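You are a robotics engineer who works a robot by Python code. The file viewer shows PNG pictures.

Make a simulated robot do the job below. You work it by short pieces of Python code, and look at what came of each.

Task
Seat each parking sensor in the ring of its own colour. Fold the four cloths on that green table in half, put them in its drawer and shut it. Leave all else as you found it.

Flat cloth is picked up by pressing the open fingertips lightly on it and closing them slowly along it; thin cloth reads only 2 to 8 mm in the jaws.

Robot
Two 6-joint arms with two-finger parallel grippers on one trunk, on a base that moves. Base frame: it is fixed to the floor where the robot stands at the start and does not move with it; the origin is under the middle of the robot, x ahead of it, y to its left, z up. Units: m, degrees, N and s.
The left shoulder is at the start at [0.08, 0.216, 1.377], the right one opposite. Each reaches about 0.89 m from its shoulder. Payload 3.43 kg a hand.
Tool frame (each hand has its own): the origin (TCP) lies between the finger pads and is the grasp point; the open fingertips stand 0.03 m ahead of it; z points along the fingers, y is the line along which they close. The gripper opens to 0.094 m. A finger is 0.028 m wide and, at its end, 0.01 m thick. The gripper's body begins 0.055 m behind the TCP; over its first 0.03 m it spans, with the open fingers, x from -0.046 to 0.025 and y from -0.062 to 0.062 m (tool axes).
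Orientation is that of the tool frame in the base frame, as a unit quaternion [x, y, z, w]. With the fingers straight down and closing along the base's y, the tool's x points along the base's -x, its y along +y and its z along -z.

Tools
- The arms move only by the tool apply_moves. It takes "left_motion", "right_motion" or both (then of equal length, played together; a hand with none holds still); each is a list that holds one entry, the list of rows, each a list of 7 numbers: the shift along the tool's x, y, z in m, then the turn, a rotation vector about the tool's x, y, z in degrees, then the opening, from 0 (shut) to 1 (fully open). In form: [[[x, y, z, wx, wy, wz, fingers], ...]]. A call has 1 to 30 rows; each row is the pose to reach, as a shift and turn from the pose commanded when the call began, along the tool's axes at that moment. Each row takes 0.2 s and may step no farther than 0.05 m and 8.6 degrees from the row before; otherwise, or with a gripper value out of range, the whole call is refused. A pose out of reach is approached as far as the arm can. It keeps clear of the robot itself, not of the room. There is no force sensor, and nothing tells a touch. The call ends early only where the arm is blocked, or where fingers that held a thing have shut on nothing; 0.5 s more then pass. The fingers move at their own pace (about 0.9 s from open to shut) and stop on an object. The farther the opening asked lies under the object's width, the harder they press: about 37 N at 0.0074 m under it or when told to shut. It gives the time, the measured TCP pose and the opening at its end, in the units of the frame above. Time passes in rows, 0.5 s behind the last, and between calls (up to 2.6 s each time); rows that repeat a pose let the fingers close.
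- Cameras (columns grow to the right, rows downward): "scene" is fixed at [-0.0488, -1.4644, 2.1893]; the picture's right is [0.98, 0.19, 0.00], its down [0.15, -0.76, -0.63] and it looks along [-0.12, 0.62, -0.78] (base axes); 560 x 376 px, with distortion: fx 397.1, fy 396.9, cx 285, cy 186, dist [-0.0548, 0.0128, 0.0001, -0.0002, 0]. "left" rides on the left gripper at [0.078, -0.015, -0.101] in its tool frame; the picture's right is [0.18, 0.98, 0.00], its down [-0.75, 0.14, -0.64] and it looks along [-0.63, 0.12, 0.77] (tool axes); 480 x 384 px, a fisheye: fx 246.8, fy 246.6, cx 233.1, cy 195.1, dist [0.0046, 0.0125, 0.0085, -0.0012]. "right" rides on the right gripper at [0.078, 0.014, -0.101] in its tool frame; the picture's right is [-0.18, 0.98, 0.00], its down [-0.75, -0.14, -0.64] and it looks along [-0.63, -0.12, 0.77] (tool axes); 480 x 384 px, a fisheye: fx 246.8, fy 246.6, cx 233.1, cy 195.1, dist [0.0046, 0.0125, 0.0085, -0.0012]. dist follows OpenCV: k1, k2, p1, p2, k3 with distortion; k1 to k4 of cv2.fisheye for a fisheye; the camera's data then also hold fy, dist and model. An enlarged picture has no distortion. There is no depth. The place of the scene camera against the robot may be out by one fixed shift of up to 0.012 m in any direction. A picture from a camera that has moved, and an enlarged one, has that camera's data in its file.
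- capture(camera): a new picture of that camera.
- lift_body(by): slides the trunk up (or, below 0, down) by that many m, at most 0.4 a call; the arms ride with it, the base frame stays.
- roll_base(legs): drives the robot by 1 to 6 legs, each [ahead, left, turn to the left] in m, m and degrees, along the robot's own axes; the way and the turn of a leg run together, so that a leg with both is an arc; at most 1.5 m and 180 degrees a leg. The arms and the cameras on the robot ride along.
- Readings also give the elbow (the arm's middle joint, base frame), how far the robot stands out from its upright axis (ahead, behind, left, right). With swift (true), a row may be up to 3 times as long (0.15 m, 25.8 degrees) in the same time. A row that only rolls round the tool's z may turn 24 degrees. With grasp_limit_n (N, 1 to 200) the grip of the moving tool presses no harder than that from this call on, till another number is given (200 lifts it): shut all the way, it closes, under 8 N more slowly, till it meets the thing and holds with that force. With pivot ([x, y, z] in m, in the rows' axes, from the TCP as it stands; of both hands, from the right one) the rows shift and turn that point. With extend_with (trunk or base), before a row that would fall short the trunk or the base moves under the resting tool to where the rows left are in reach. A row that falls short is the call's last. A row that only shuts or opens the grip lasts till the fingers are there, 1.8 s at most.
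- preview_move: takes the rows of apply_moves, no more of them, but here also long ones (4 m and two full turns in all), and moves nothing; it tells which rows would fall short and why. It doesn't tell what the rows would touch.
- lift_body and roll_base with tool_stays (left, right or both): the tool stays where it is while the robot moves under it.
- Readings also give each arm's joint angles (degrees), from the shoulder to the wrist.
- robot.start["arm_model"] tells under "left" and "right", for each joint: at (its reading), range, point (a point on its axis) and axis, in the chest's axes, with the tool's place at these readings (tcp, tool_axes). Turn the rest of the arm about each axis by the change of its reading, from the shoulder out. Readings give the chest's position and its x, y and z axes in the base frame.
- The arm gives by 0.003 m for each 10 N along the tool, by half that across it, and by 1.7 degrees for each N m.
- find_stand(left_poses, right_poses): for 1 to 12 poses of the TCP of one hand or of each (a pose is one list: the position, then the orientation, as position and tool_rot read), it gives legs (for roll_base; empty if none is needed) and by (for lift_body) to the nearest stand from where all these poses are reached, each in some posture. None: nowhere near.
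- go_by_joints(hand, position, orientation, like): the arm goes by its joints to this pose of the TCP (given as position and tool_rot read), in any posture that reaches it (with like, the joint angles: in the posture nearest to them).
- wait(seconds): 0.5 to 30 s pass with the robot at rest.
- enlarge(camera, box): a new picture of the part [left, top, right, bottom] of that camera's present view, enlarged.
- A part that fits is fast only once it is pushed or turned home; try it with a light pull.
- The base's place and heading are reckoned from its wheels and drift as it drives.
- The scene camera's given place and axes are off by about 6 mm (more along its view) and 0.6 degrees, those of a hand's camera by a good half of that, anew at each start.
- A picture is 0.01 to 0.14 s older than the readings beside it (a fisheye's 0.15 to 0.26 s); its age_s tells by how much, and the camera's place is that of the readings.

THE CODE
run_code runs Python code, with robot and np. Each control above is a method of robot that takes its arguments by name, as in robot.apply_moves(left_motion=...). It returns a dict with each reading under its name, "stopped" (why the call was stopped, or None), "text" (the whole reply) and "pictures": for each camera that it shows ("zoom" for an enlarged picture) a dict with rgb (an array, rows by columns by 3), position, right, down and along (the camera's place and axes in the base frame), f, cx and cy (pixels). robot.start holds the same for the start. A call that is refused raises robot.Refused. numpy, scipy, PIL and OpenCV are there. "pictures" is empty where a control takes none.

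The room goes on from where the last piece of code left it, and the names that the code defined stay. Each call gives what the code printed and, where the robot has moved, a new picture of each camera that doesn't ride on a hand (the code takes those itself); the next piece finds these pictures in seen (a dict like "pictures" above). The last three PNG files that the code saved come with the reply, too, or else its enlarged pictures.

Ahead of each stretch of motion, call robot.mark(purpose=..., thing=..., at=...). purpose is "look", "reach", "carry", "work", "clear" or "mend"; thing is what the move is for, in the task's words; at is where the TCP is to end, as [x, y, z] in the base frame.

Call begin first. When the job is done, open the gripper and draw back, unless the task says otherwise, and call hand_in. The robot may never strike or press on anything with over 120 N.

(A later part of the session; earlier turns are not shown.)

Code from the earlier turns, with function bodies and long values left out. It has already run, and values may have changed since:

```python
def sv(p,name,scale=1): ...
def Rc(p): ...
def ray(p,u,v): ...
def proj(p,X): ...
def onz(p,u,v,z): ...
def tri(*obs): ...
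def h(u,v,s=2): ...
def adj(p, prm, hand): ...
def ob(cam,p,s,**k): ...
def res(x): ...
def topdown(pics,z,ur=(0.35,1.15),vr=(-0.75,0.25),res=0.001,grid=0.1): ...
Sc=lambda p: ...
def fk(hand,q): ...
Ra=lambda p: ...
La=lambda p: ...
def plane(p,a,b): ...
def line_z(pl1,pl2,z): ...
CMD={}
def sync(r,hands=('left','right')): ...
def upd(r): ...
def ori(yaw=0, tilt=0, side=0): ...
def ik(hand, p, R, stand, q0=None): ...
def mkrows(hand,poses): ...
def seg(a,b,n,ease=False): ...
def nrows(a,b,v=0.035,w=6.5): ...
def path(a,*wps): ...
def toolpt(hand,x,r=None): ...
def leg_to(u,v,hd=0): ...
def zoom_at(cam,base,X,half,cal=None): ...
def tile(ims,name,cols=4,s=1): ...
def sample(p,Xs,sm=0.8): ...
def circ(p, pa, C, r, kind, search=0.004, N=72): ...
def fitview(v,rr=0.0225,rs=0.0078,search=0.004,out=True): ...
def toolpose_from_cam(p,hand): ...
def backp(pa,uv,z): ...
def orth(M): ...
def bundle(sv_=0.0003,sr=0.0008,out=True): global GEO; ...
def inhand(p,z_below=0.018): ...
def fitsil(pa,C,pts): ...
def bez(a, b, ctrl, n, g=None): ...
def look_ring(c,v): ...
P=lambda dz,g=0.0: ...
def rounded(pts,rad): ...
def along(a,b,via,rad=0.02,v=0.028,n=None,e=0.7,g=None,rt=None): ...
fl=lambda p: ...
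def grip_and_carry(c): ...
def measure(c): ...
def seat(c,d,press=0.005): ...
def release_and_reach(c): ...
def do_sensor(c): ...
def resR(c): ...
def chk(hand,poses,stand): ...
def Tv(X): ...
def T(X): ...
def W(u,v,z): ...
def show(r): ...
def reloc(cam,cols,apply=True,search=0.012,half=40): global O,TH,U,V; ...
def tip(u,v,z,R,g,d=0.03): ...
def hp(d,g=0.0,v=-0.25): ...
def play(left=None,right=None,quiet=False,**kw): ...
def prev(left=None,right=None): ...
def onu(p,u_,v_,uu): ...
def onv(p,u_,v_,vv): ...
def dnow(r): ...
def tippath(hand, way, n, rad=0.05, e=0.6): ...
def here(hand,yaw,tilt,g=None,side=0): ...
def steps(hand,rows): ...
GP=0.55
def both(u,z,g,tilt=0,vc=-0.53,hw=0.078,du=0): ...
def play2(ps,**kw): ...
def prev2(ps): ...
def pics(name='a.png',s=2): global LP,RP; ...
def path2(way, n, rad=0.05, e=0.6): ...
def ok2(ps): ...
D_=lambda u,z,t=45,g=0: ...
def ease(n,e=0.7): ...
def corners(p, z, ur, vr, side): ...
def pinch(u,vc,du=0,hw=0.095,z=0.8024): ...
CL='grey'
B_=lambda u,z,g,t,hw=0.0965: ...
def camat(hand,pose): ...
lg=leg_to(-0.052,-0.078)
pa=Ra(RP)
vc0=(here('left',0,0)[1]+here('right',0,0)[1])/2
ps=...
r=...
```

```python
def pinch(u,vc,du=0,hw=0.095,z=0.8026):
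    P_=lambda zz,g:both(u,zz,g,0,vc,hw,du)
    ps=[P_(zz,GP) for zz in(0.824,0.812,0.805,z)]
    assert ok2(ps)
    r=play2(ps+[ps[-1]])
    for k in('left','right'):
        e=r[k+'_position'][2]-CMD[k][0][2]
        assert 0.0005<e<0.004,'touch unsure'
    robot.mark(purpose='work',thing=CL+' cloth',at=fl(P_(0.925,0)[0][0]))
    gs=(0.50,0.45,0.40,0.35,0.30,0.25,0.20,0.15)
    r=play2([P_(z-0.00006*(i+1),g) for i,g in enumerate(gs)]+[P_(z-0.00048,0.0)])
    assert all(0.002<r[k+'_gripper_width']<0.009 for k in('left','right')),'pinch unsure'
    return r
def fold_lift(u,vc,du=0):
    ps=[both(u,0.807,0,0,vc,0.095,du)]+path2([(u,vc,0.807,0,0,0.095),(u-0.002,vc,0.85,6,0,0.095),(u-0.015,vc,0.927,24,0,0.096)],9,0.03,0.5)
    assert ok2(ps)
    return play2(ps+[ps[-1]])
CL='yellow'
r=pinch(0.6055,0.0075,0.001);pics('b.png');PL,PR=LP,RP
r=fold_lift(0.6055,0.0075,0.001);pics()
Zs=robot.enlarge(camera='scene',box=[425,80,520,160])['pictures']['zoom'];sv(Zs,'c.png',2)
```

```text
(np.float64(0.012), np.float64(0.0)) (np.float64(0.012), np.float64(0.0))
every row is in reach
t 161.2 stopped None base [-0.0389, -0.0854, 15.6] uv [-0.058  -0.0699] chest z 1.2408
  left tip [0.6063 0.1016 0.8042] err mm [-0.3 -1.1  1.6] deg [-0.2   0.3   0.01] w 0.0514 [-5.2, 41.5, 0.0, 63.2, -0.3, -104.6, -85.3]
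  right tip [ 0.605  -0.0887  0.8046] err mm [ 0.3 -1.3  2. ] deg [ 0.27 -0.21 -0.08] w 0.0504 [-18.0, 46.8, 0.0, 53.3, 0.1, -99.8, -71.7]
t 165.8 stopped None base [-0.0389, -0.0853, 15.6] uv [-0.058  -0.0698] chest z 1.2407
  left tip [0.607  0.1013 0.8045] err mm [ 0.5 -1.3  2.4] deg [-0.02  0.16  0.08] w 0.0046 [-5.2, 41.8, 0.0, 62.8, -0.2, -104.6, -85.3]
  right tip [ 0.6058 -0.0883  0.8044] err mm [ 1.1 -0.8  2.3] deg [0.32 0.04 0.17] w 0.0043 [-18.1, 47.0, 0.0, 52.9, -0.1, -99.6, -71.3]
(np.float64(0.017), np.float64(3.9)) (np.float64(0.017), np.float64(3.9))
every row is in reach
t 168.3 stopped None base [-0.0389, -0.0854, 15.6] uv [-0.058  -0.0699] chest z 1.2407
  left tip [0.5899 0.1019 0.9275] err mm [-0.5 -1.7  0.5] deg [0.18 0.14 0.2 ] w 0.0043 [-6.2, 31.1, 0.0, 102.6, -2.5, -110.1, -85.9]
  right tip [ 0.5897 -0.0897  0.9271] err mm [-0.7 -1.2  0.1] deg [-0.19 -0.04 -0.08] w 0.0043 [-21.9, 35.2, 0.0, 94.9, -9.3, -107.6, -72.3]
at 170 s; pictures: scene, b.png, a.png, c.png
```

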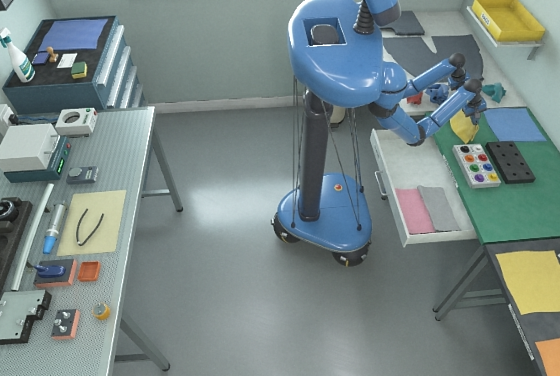

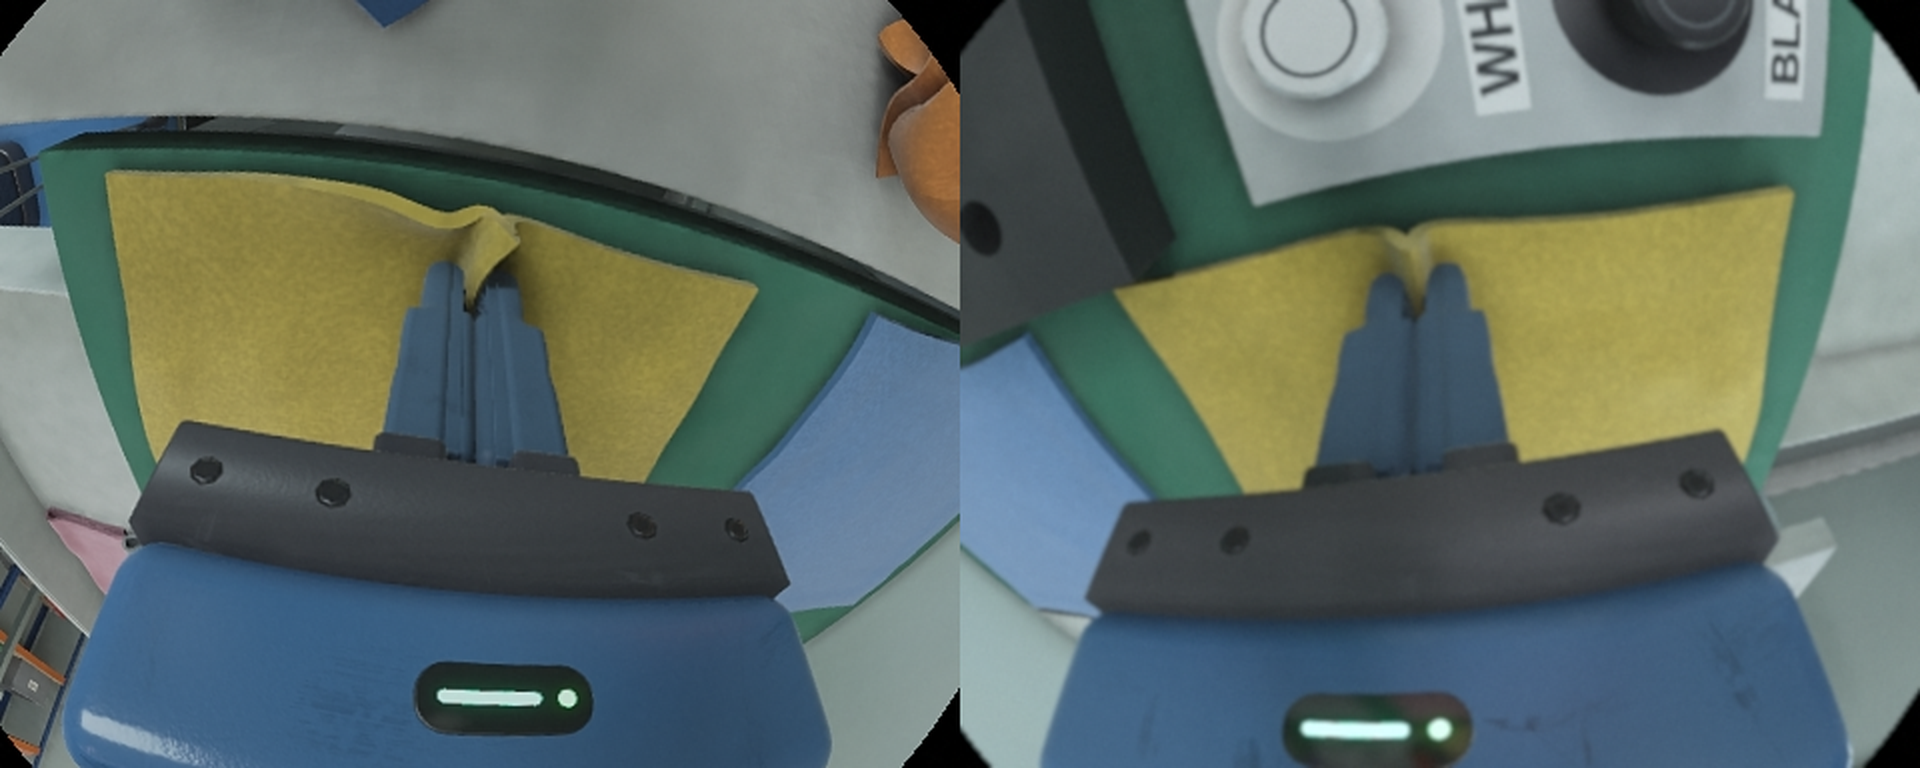

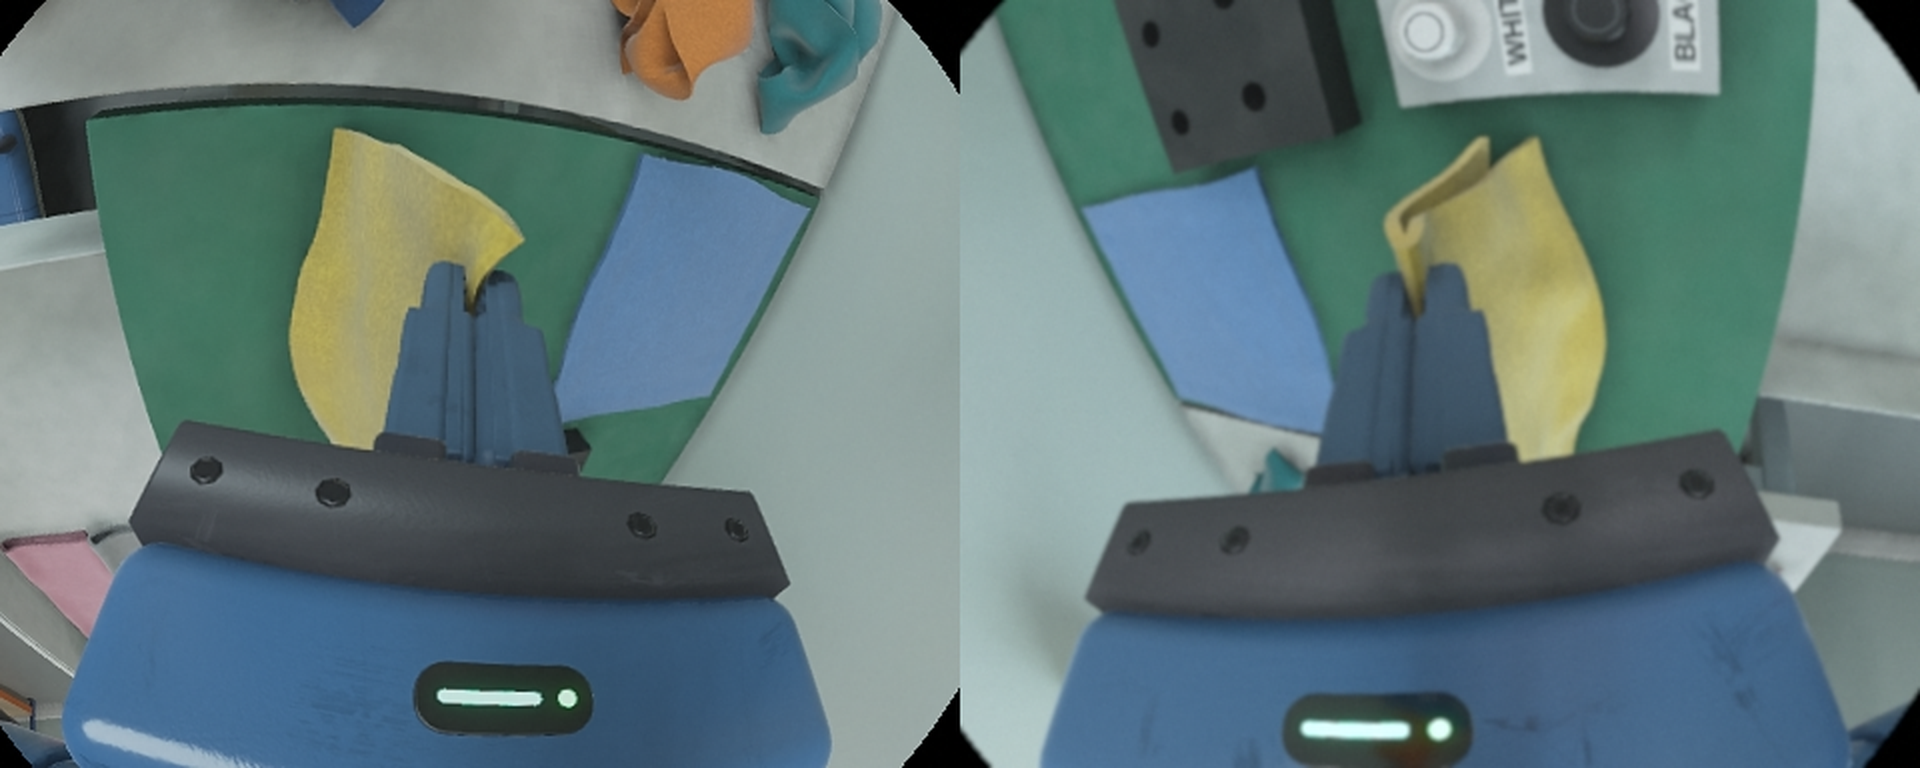

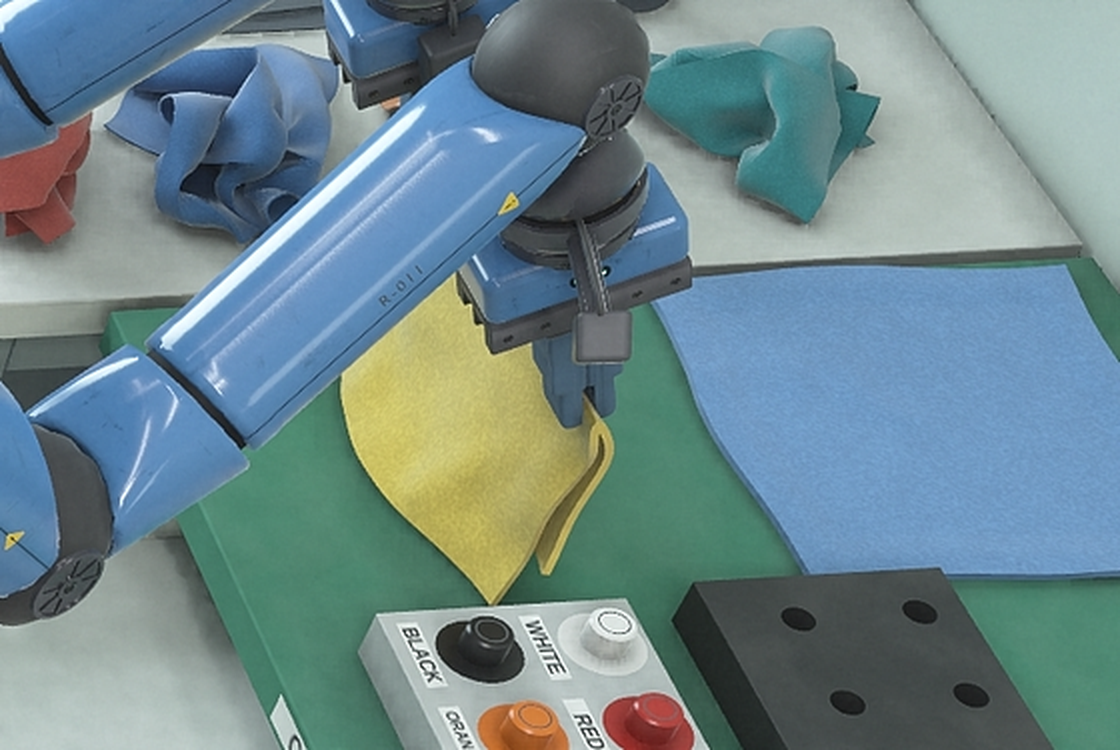

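```python
print('L',T(onz(La(PL),*h(107,174),0.805)),T(onz(La(PL),*h(757,289),0.805)))
print('R',T(onz(Ra(PR),*h(1792-960,188),0.805)),T(onz(Ra(PR),*h(1114-960,290),0.805)))
pa=Ra(RP);print('hang R',[onv(pa,*h(q[0]-960,q[1]),-0.119) for q in[(1537,138),(1484,136),(1400,240)]])
pa=La(LP);print('hang L',[onv(pa,*h(*q),0.131) for q in[(334,128),(524,240)]])
VS=-0.108;HW=0.097
ps=path2([(0.5905,0.0075,0.927,24,0,0.096),(0.585,0.0075,0.942,27,0,HW),(0.46,0.002,0.94,34,0,HW),(0.425,VS,0.90,32,0,HW),(0.415,VS,0.835,28,0,HW),(0.34,VS,0.797,22,0,HW),(0.27,VS,0.76,16,0,HW),(0.208,VS,0.718,11,0,HW)],28,0.035,0.4)
print(ok2(ps))
```

```text
L [0.487  0.1337 0.805 ] [0.7002 0.1302 0.805 ]
R [ 0.4871 -0.1151  0.805 ] [ 0.7057 -0.1186  0.805 ]
hang R [array([ 0.5736, -0.119 ,  0.8361]), array([ 0.5997, -0.119 ,  0.8268]), array([ 0.5839, -0.119 ,  0.9427])]
hang L [array([0.5682, 0.131 , 0.8074]), array([0.5962, 0.131 , 0.94  ])]
(np.float64(0.023), np.float64(2.4)) (np.float64(0.023), np.float64(2.4))
every row is in reach
True
at 170 s; pictures: scene
```

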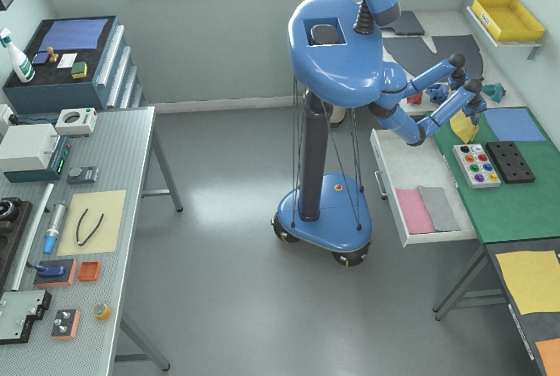

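```python
robot.mark(purpose='carry',thing='yellow cloth',at=fl(ps[-1][0][0]))
r=play2(ps+[ps[-1]]);pics()
Zs=robot.enlarge(camera='scene',box=[365,120,465,200])['pictures']['zoom'];sv(Zs,'c.png',2)
ZC=robot.enlarge(camera='left',box=[200,40,410,190])['pictures']['zoom'];ZC2=robot.enlarge(camera='right',box=[70,50,270,190])['pictures']['zoom'];tile([ZC['rgb'],ZC2['rgb']],'b.png',2,2)
```

```text
t 175.8 stopped None base [-0.0389, -0.0854, 15.6] uv [-0.058  -0.0699] chest z 1.2407
  left tip [ 0.2085 -0.012   0.7192] err mm [ 0.2 -0.9  1.2] deg [-0.59 -0.26  0.15] w 0.0043 [-49.8, -22.3, 0.0, 129.4, -8.8, -99.2, -42.7]
  right tip [ 0.2079 -0.2059  0.7177] err mm [-0.2 -1.  -0.3] deg [ 0.18 -0.3   0.04] w 0.0043 [-28.5, -32.4, 0.0, 135.0, -5.2, -92.7, -61.7]
at 179 s; pictures: scene, a.png, c.png, b.png
```

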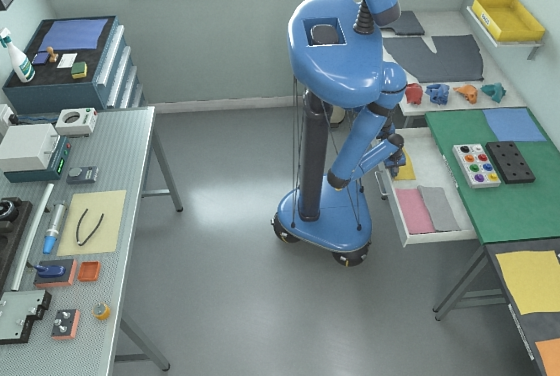

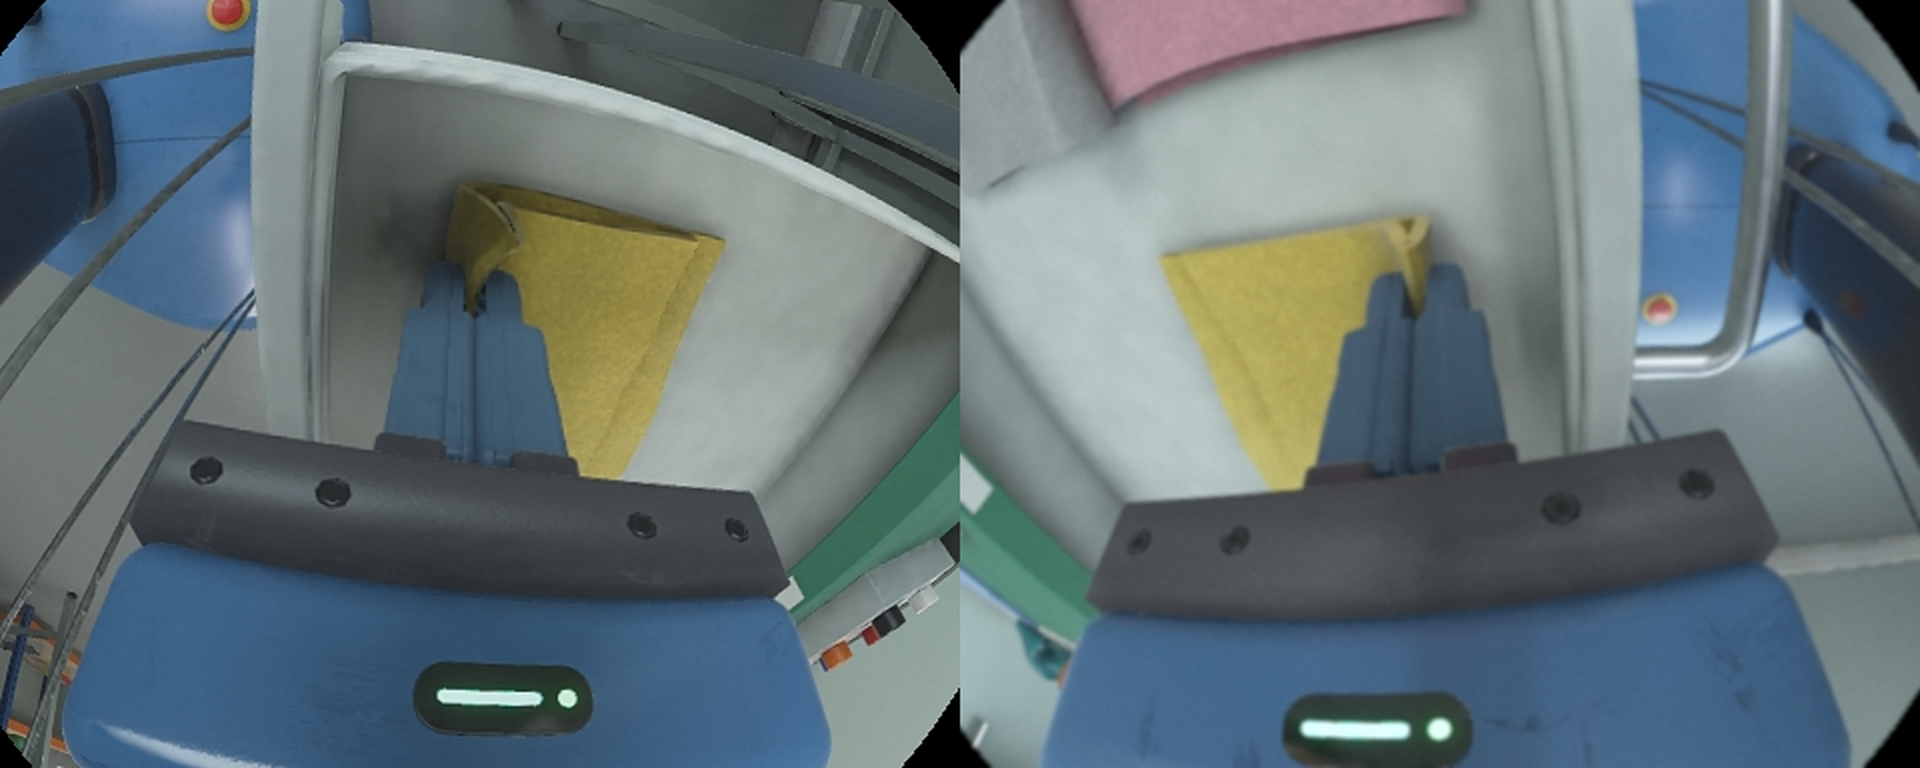

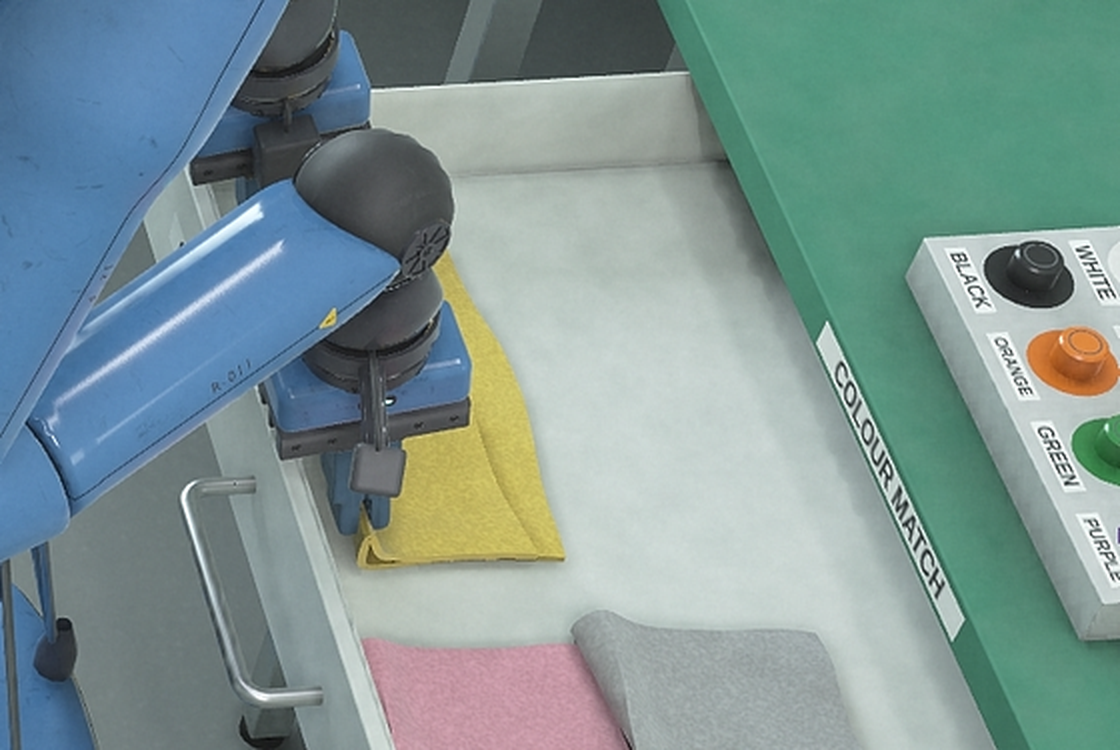

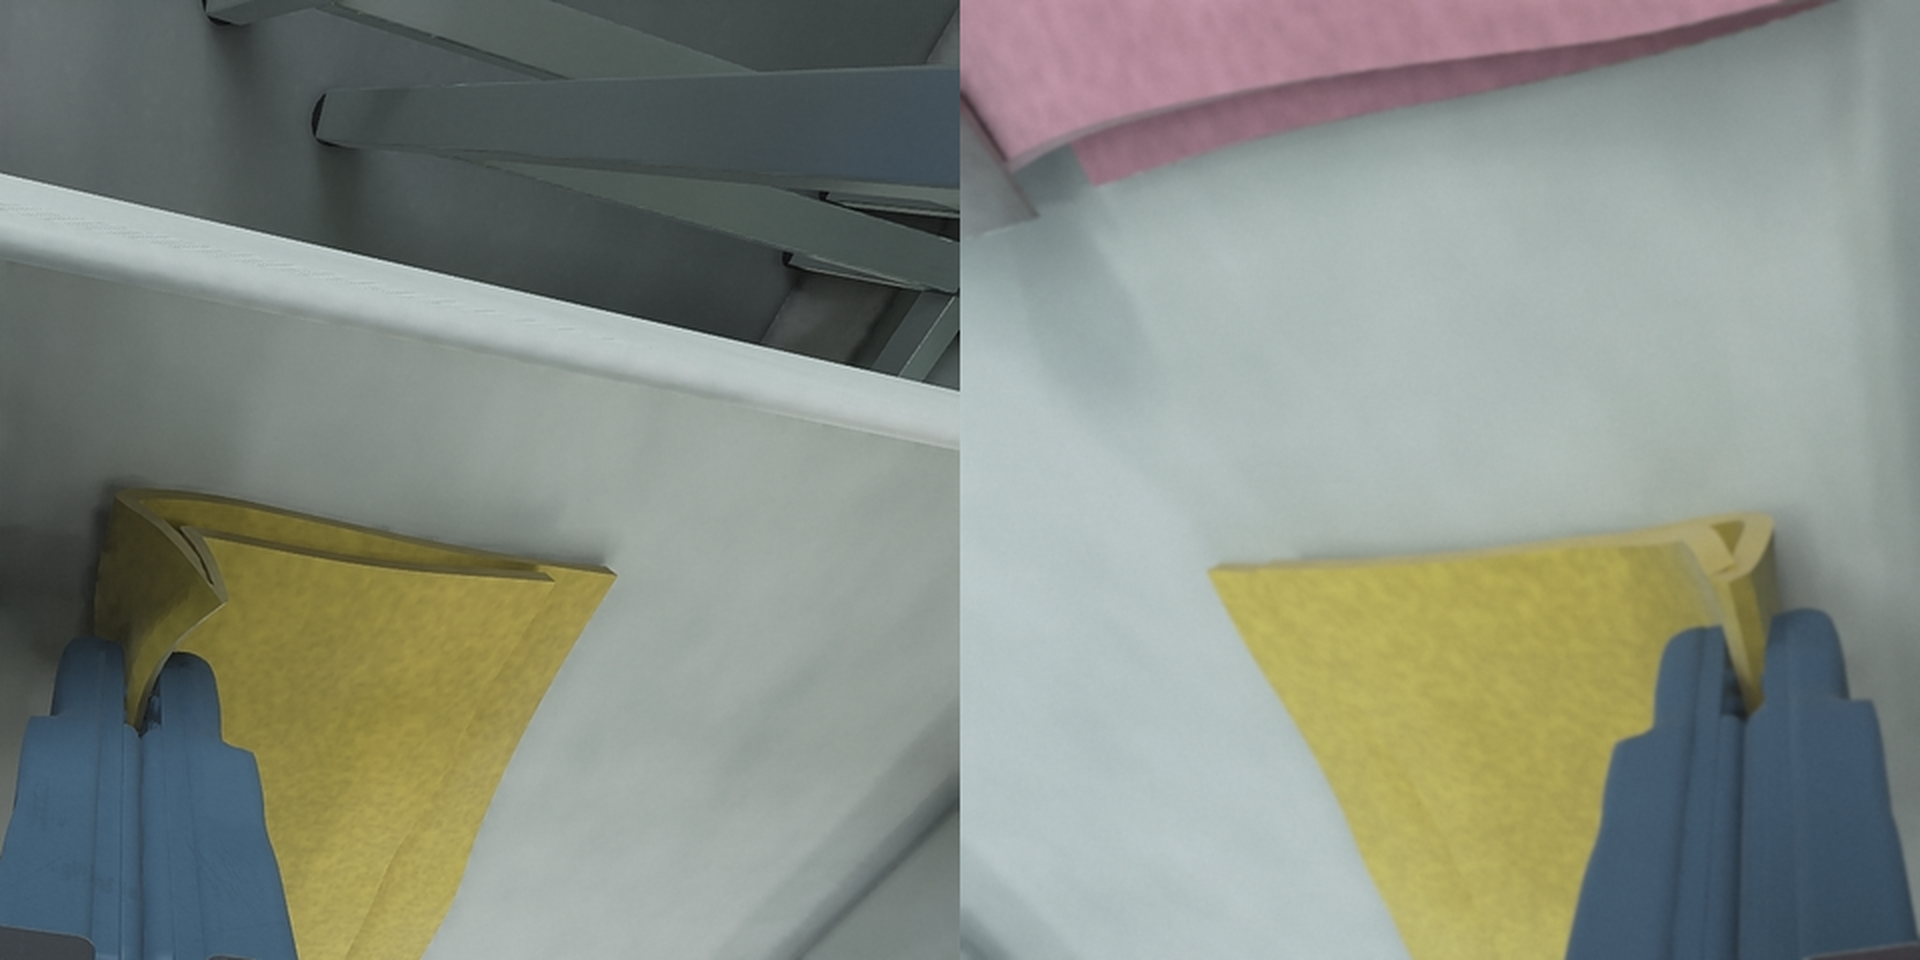

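```python
B_=lambda u,z,g,t,hw=0.0965:both(u,z,g,t,VS,hw)
robot.mark(purpose='clear',thing='yellow cloth',at=fl(B_(0.23,0.79,0.2,10)[0][0]))
ps=[B_(0.207,0.714,0,9),B_(0.206,0.712,0,8),B_(0.206,0.712,0.2,8),B_(0.204,0.721,0.2,7),B_(0.204,0.738,0.2,7),B_(0.21,0.76,0.2,8),B_(0.225,0.78,0.2,12),B_(0.24,0.79,0.2,15),B_(0.24,0.79,0.2,15)]
if ok2(ps): r=play2(ps);pics()
ZC=robot.enlarge(camera='left',box=[130,20,370,200])['pictures']['zoom'];ZC2=robot.enlarge(camera='right',box=[110,20,350,200])['pictures']['zoom'];tile([ZC['rgb'],ZC2['rgb']],'b.png',2,2)
```

```text
(np.float64(0.024), np.float64(4.0)) (np.float64(0.024), np.float64(4.0))
every row is in reach
t 182.7 stopped None base [-0.0389, -0.0854, 15.6] uv [-0.058  -0.0699] chest z 1.2407
  left tip [ 0.2399 -0.0118  0.79  ] err mm [-0.2 -0.2  0. ] deg [-0.15 -0.17  0.18] w 0.0192 [-46.3, -16.4, 0.0, 137.9, -11.4, -110.4, -49.3]
  right tip [ 0.2394 -0.2053  0.7899] err mm [-0.5 -0.7 -0.1] deg [-0.19  0.26 -0.08] w 0.0192 [-26.4, -26.0, 0.0, 144.4, -7.0, -105.1, -65.9]
at 183 s; pictures: scene, a.png, b.png
```

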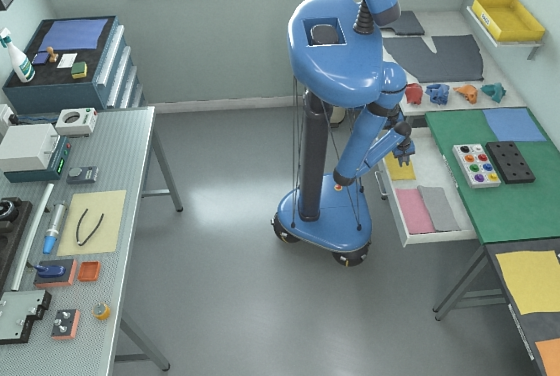

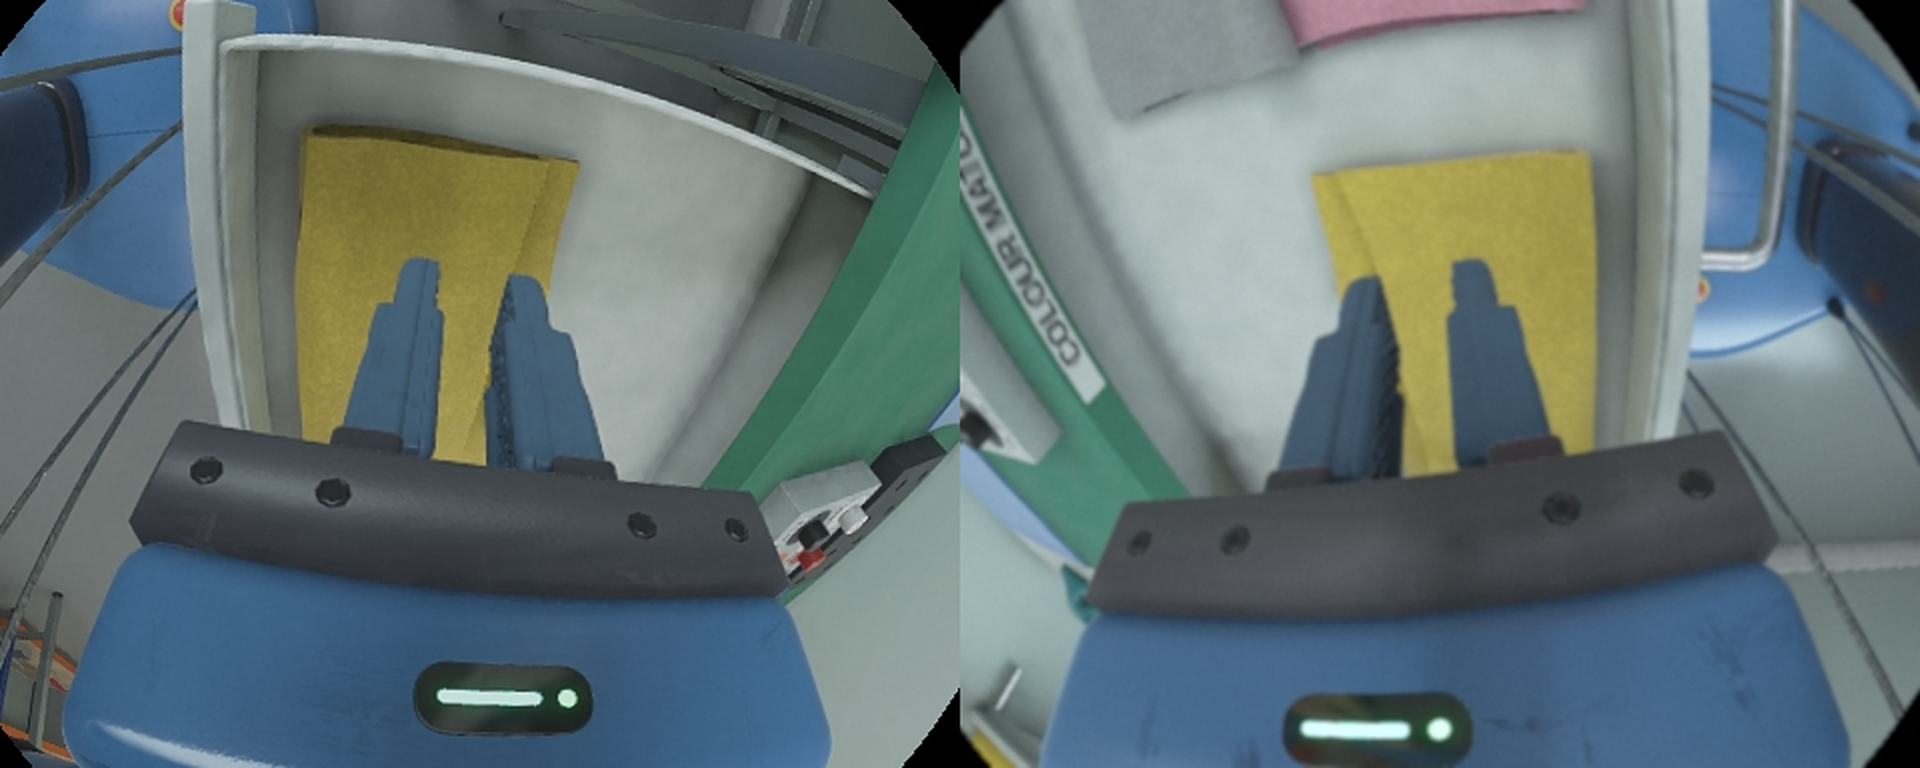

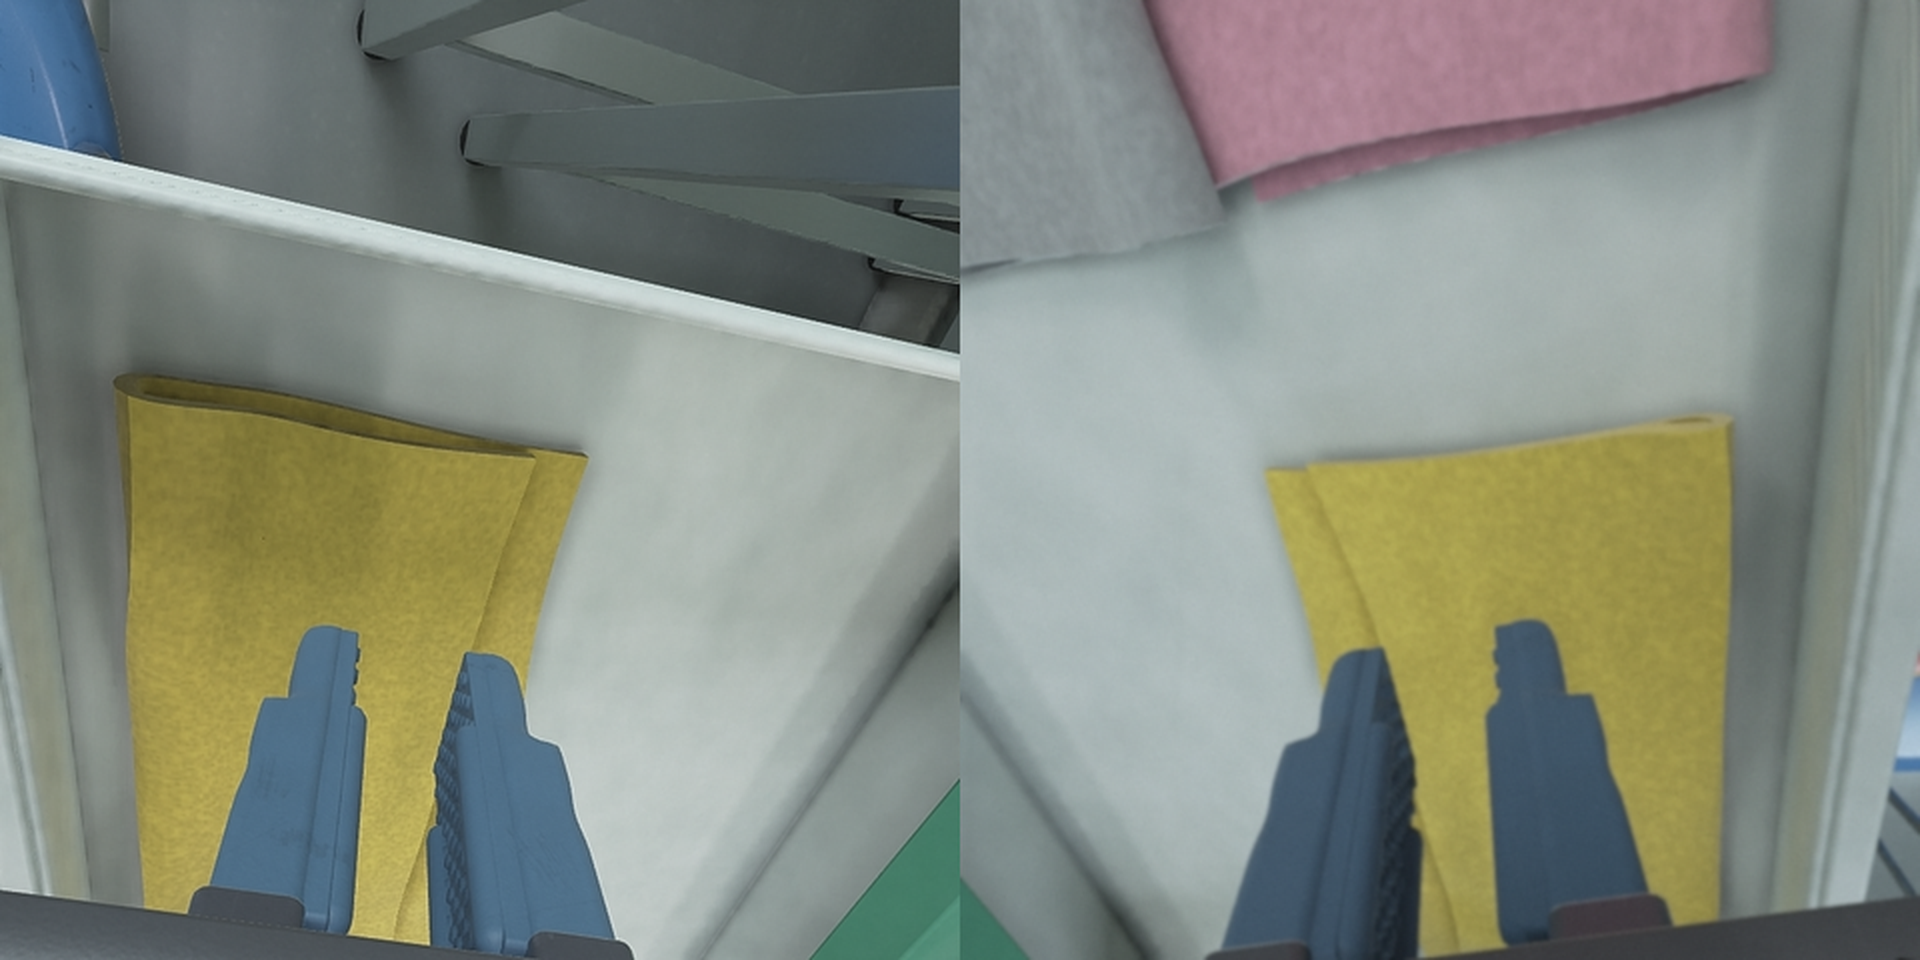

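```python
pa=La(ZC);print('L crease',T(onz(pa,*h(114,384),0.709)),'top',T(onz(pa,*h(534,456),0.711)),'bottom',T(onz(pa,*h(588,456),0.706)))
pa=Ra(ZC2);print('R crease',T(onz(pa,*h(1732-960,420),0.709)),'top',T(onz(pa,*h(1307-960,467),0.711)),'bottom',T(onz(pa,*h(1265-960,470),0.706)))
D_=lambda u,z,t=45,g=0:both(u,z,g,t,0.008,0.086)
ps=path2([(0.24,VS,0.79,15,0.2,0.0965),(0.33,-0.04,0.835,30,0.1,0.09),(0.44,0.008,0.86,40,0,0.086),(0.72,0.008,0.852,45,0,0.086),(0.787,0.008,0.818,45,0,0.086)],19,0.07,0.6)+[D_(0.788,0.811),D_(0.788,0.808),D_(0.788,0.808)]
robot.mark(purpose='reach',thing='blue cloth',at=fl(ps[-1][0][0]))
if ok2(ps): r=play2(ps);pics()
```

```text
L crease [0.1858 0.0214 0.709 ] top [0.294  0.0191 0.711 ] bottom [0.3132 0.0199 0.706 ]
R crease [ 0.1881 -0.2286  0.709 ] top [ 0.2979 -0.2317  0.711 ] bottom [ 0.3139 -0.2313  0.706 ]
(np.float64(0.04), np.float64(3.9)) (np.float64(0.041), np.float64(4.0))
every row is in reach
t 187.2 stopped None base [-0.0389, -0.0854, 15.6] uv [-0.058  -0.0699] chest z 1.2408
  left tip [0.7883 0.0931 0.8103] err mm [ 0.2 -0.9  2.3] deg [-0.15 -0.   -0.03] w 0.0 [-5.8, 45.2, 0.0, 45.0, -5.5, -45.3, -82.3]
  right tip [ 0.7883 -0.0794  0.8106] err mm [ 0.2 -1.2  2.5] deg [0.17 0.33 0.1 ] w 0.0 [-18.5, 57.8, 0.0, 20.1, -23.2, -36.6, -57.3]
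at 187 s; pictures: scene, a.png
```

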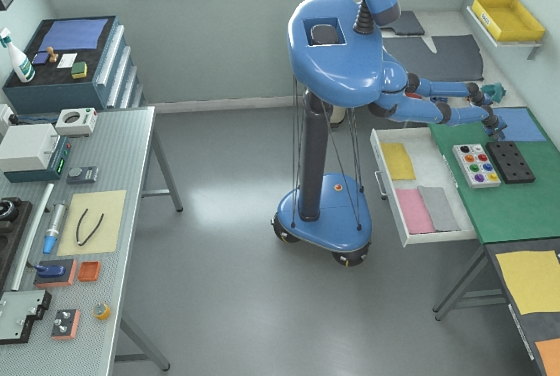

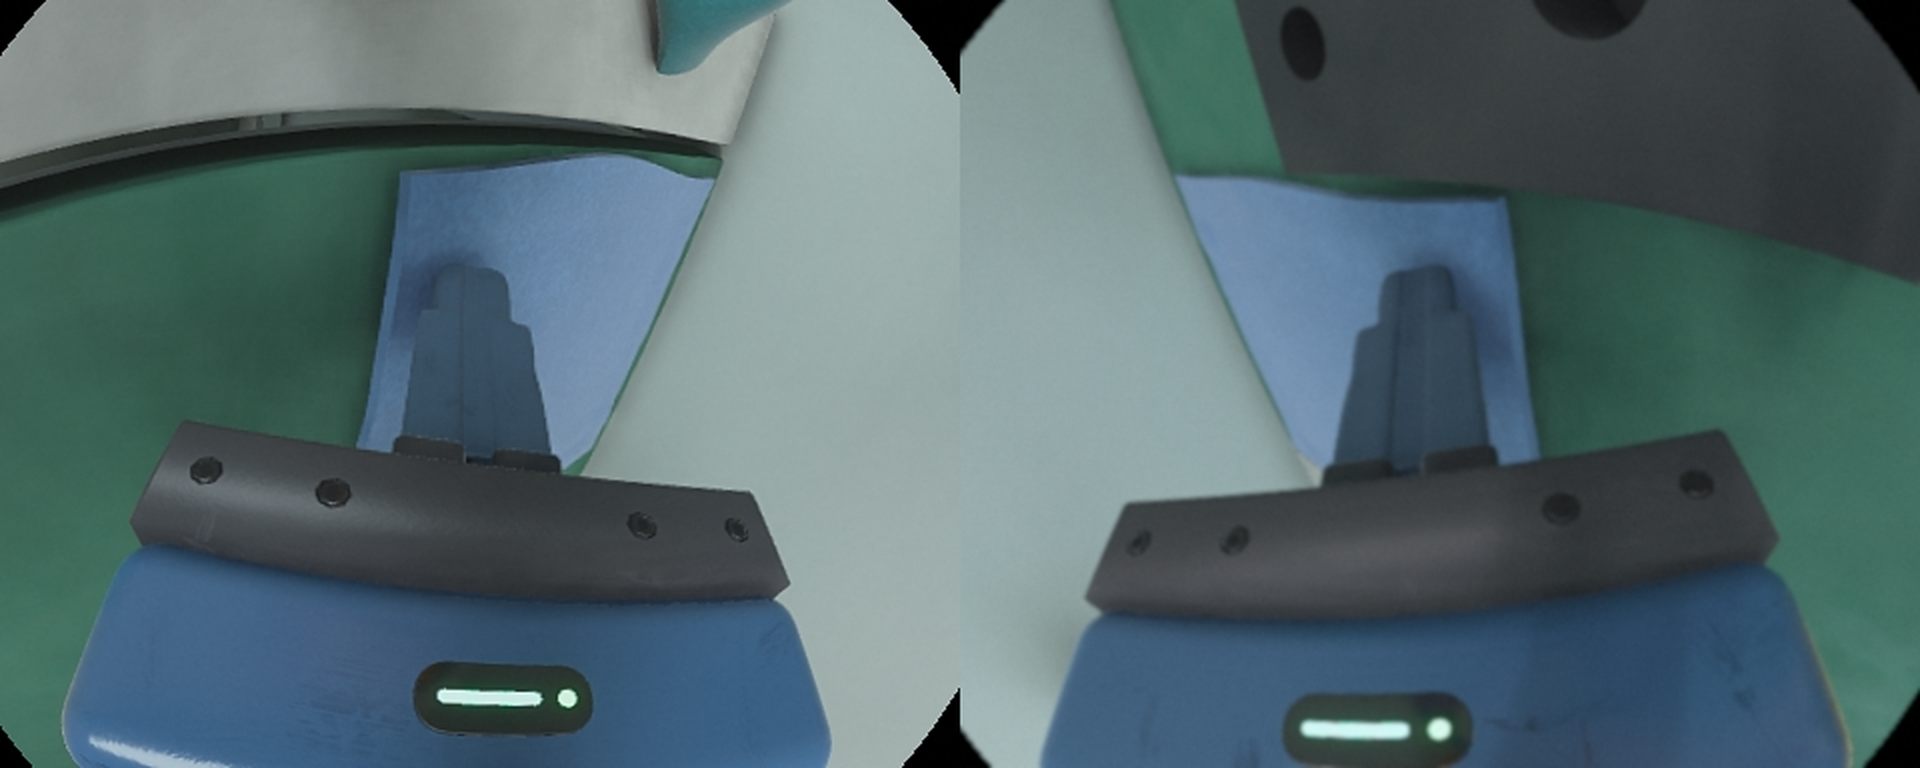

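```python
ps=[D_(0.788-0.278*s,0.8085) for s in ease(15)]
robot.mark(purpose='work',thing='blue cloth',at=fl(ps[-1][0][0]))
assert ok2(ps);r=play2(ps)
ps=[D_(0.51,0.815)]+path2([(0.51,0.008,0.815,45,0,0.086),(0.517,0.008,0.835,40,0.1,0.088),(0.614,0.008,0.834,0,GP,0.095)],9,0.03,0.3)
robot.mark(purpose='reach',thing='blue cloth',at=fl(both(0.614,0.8022,GP,0,0.008,0.095)[0][0]))
if ok2(ps):
    r=play2(ps+[ps[-1]]*2);pics()
    tile([topdown([La(LP)],0.805,(0.44,0.80),(-0.17,0.17),0.0004,0.05),topdown([Ra(RP)],0.805,(0.44,0.80),(-0.17,0.17),0.0004,0.05)],'b.png',2)
```

```text
(np.float64(0.025), np.float64(0.0)) (np.float64(0.025), np.float64(0.0))
every row is in reach
t 190.7 stopped None base [-0.0389, -0.0854, 15.6] uv [-0.058  -0.0699] chest z 1.2408
  left tip [0.5112 0.093  0.8099] err mm [ 1.1 -1.   1.3] deg [-0.3  -0.02 -0.04] w 0.0 [-10.3, -2.5, 0.0, 117.0, -7.5, -69.8, -80.4]
  right tip [ 0.512  -0.0793  0.8103] err mm [ 1.9 -1.1  1.6] deg [0.44 0.31 0.18] w 0.0 [-32.3, 5.5, 0.0, 107.8, -23.9, -74.3, -58.7]
(np.float64(0.017), np.float64(6.2)) (np.float64(0.017), np.float64(6.2))
every row is in reach
t 193.6 stopped None base [-0.0389, -0.0854, 15.6] uv [-0.058  -0.0699] chest z 1.2407
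  left tip [0.6146 0.1017 0.8341] err mm [ 0.5 -1.3  0.1] deg [-0.18  0.14  0.08] w 0.0518 [-5.1, 44.0, 0.0, 64.1, -0.3, -108.0, -85.5]
  right tip [ 0.6144 -0.0883  0.8339] err mm [ 0.4 -1.3 -0.1] deg [-0.07 -0.09  0.08] w 0.0521 [-17.8, 49.8, 0.0, 53.0, 0.1, -102.8, -71.7]
at 194 s; pictures: scene, a.png, b.png
```

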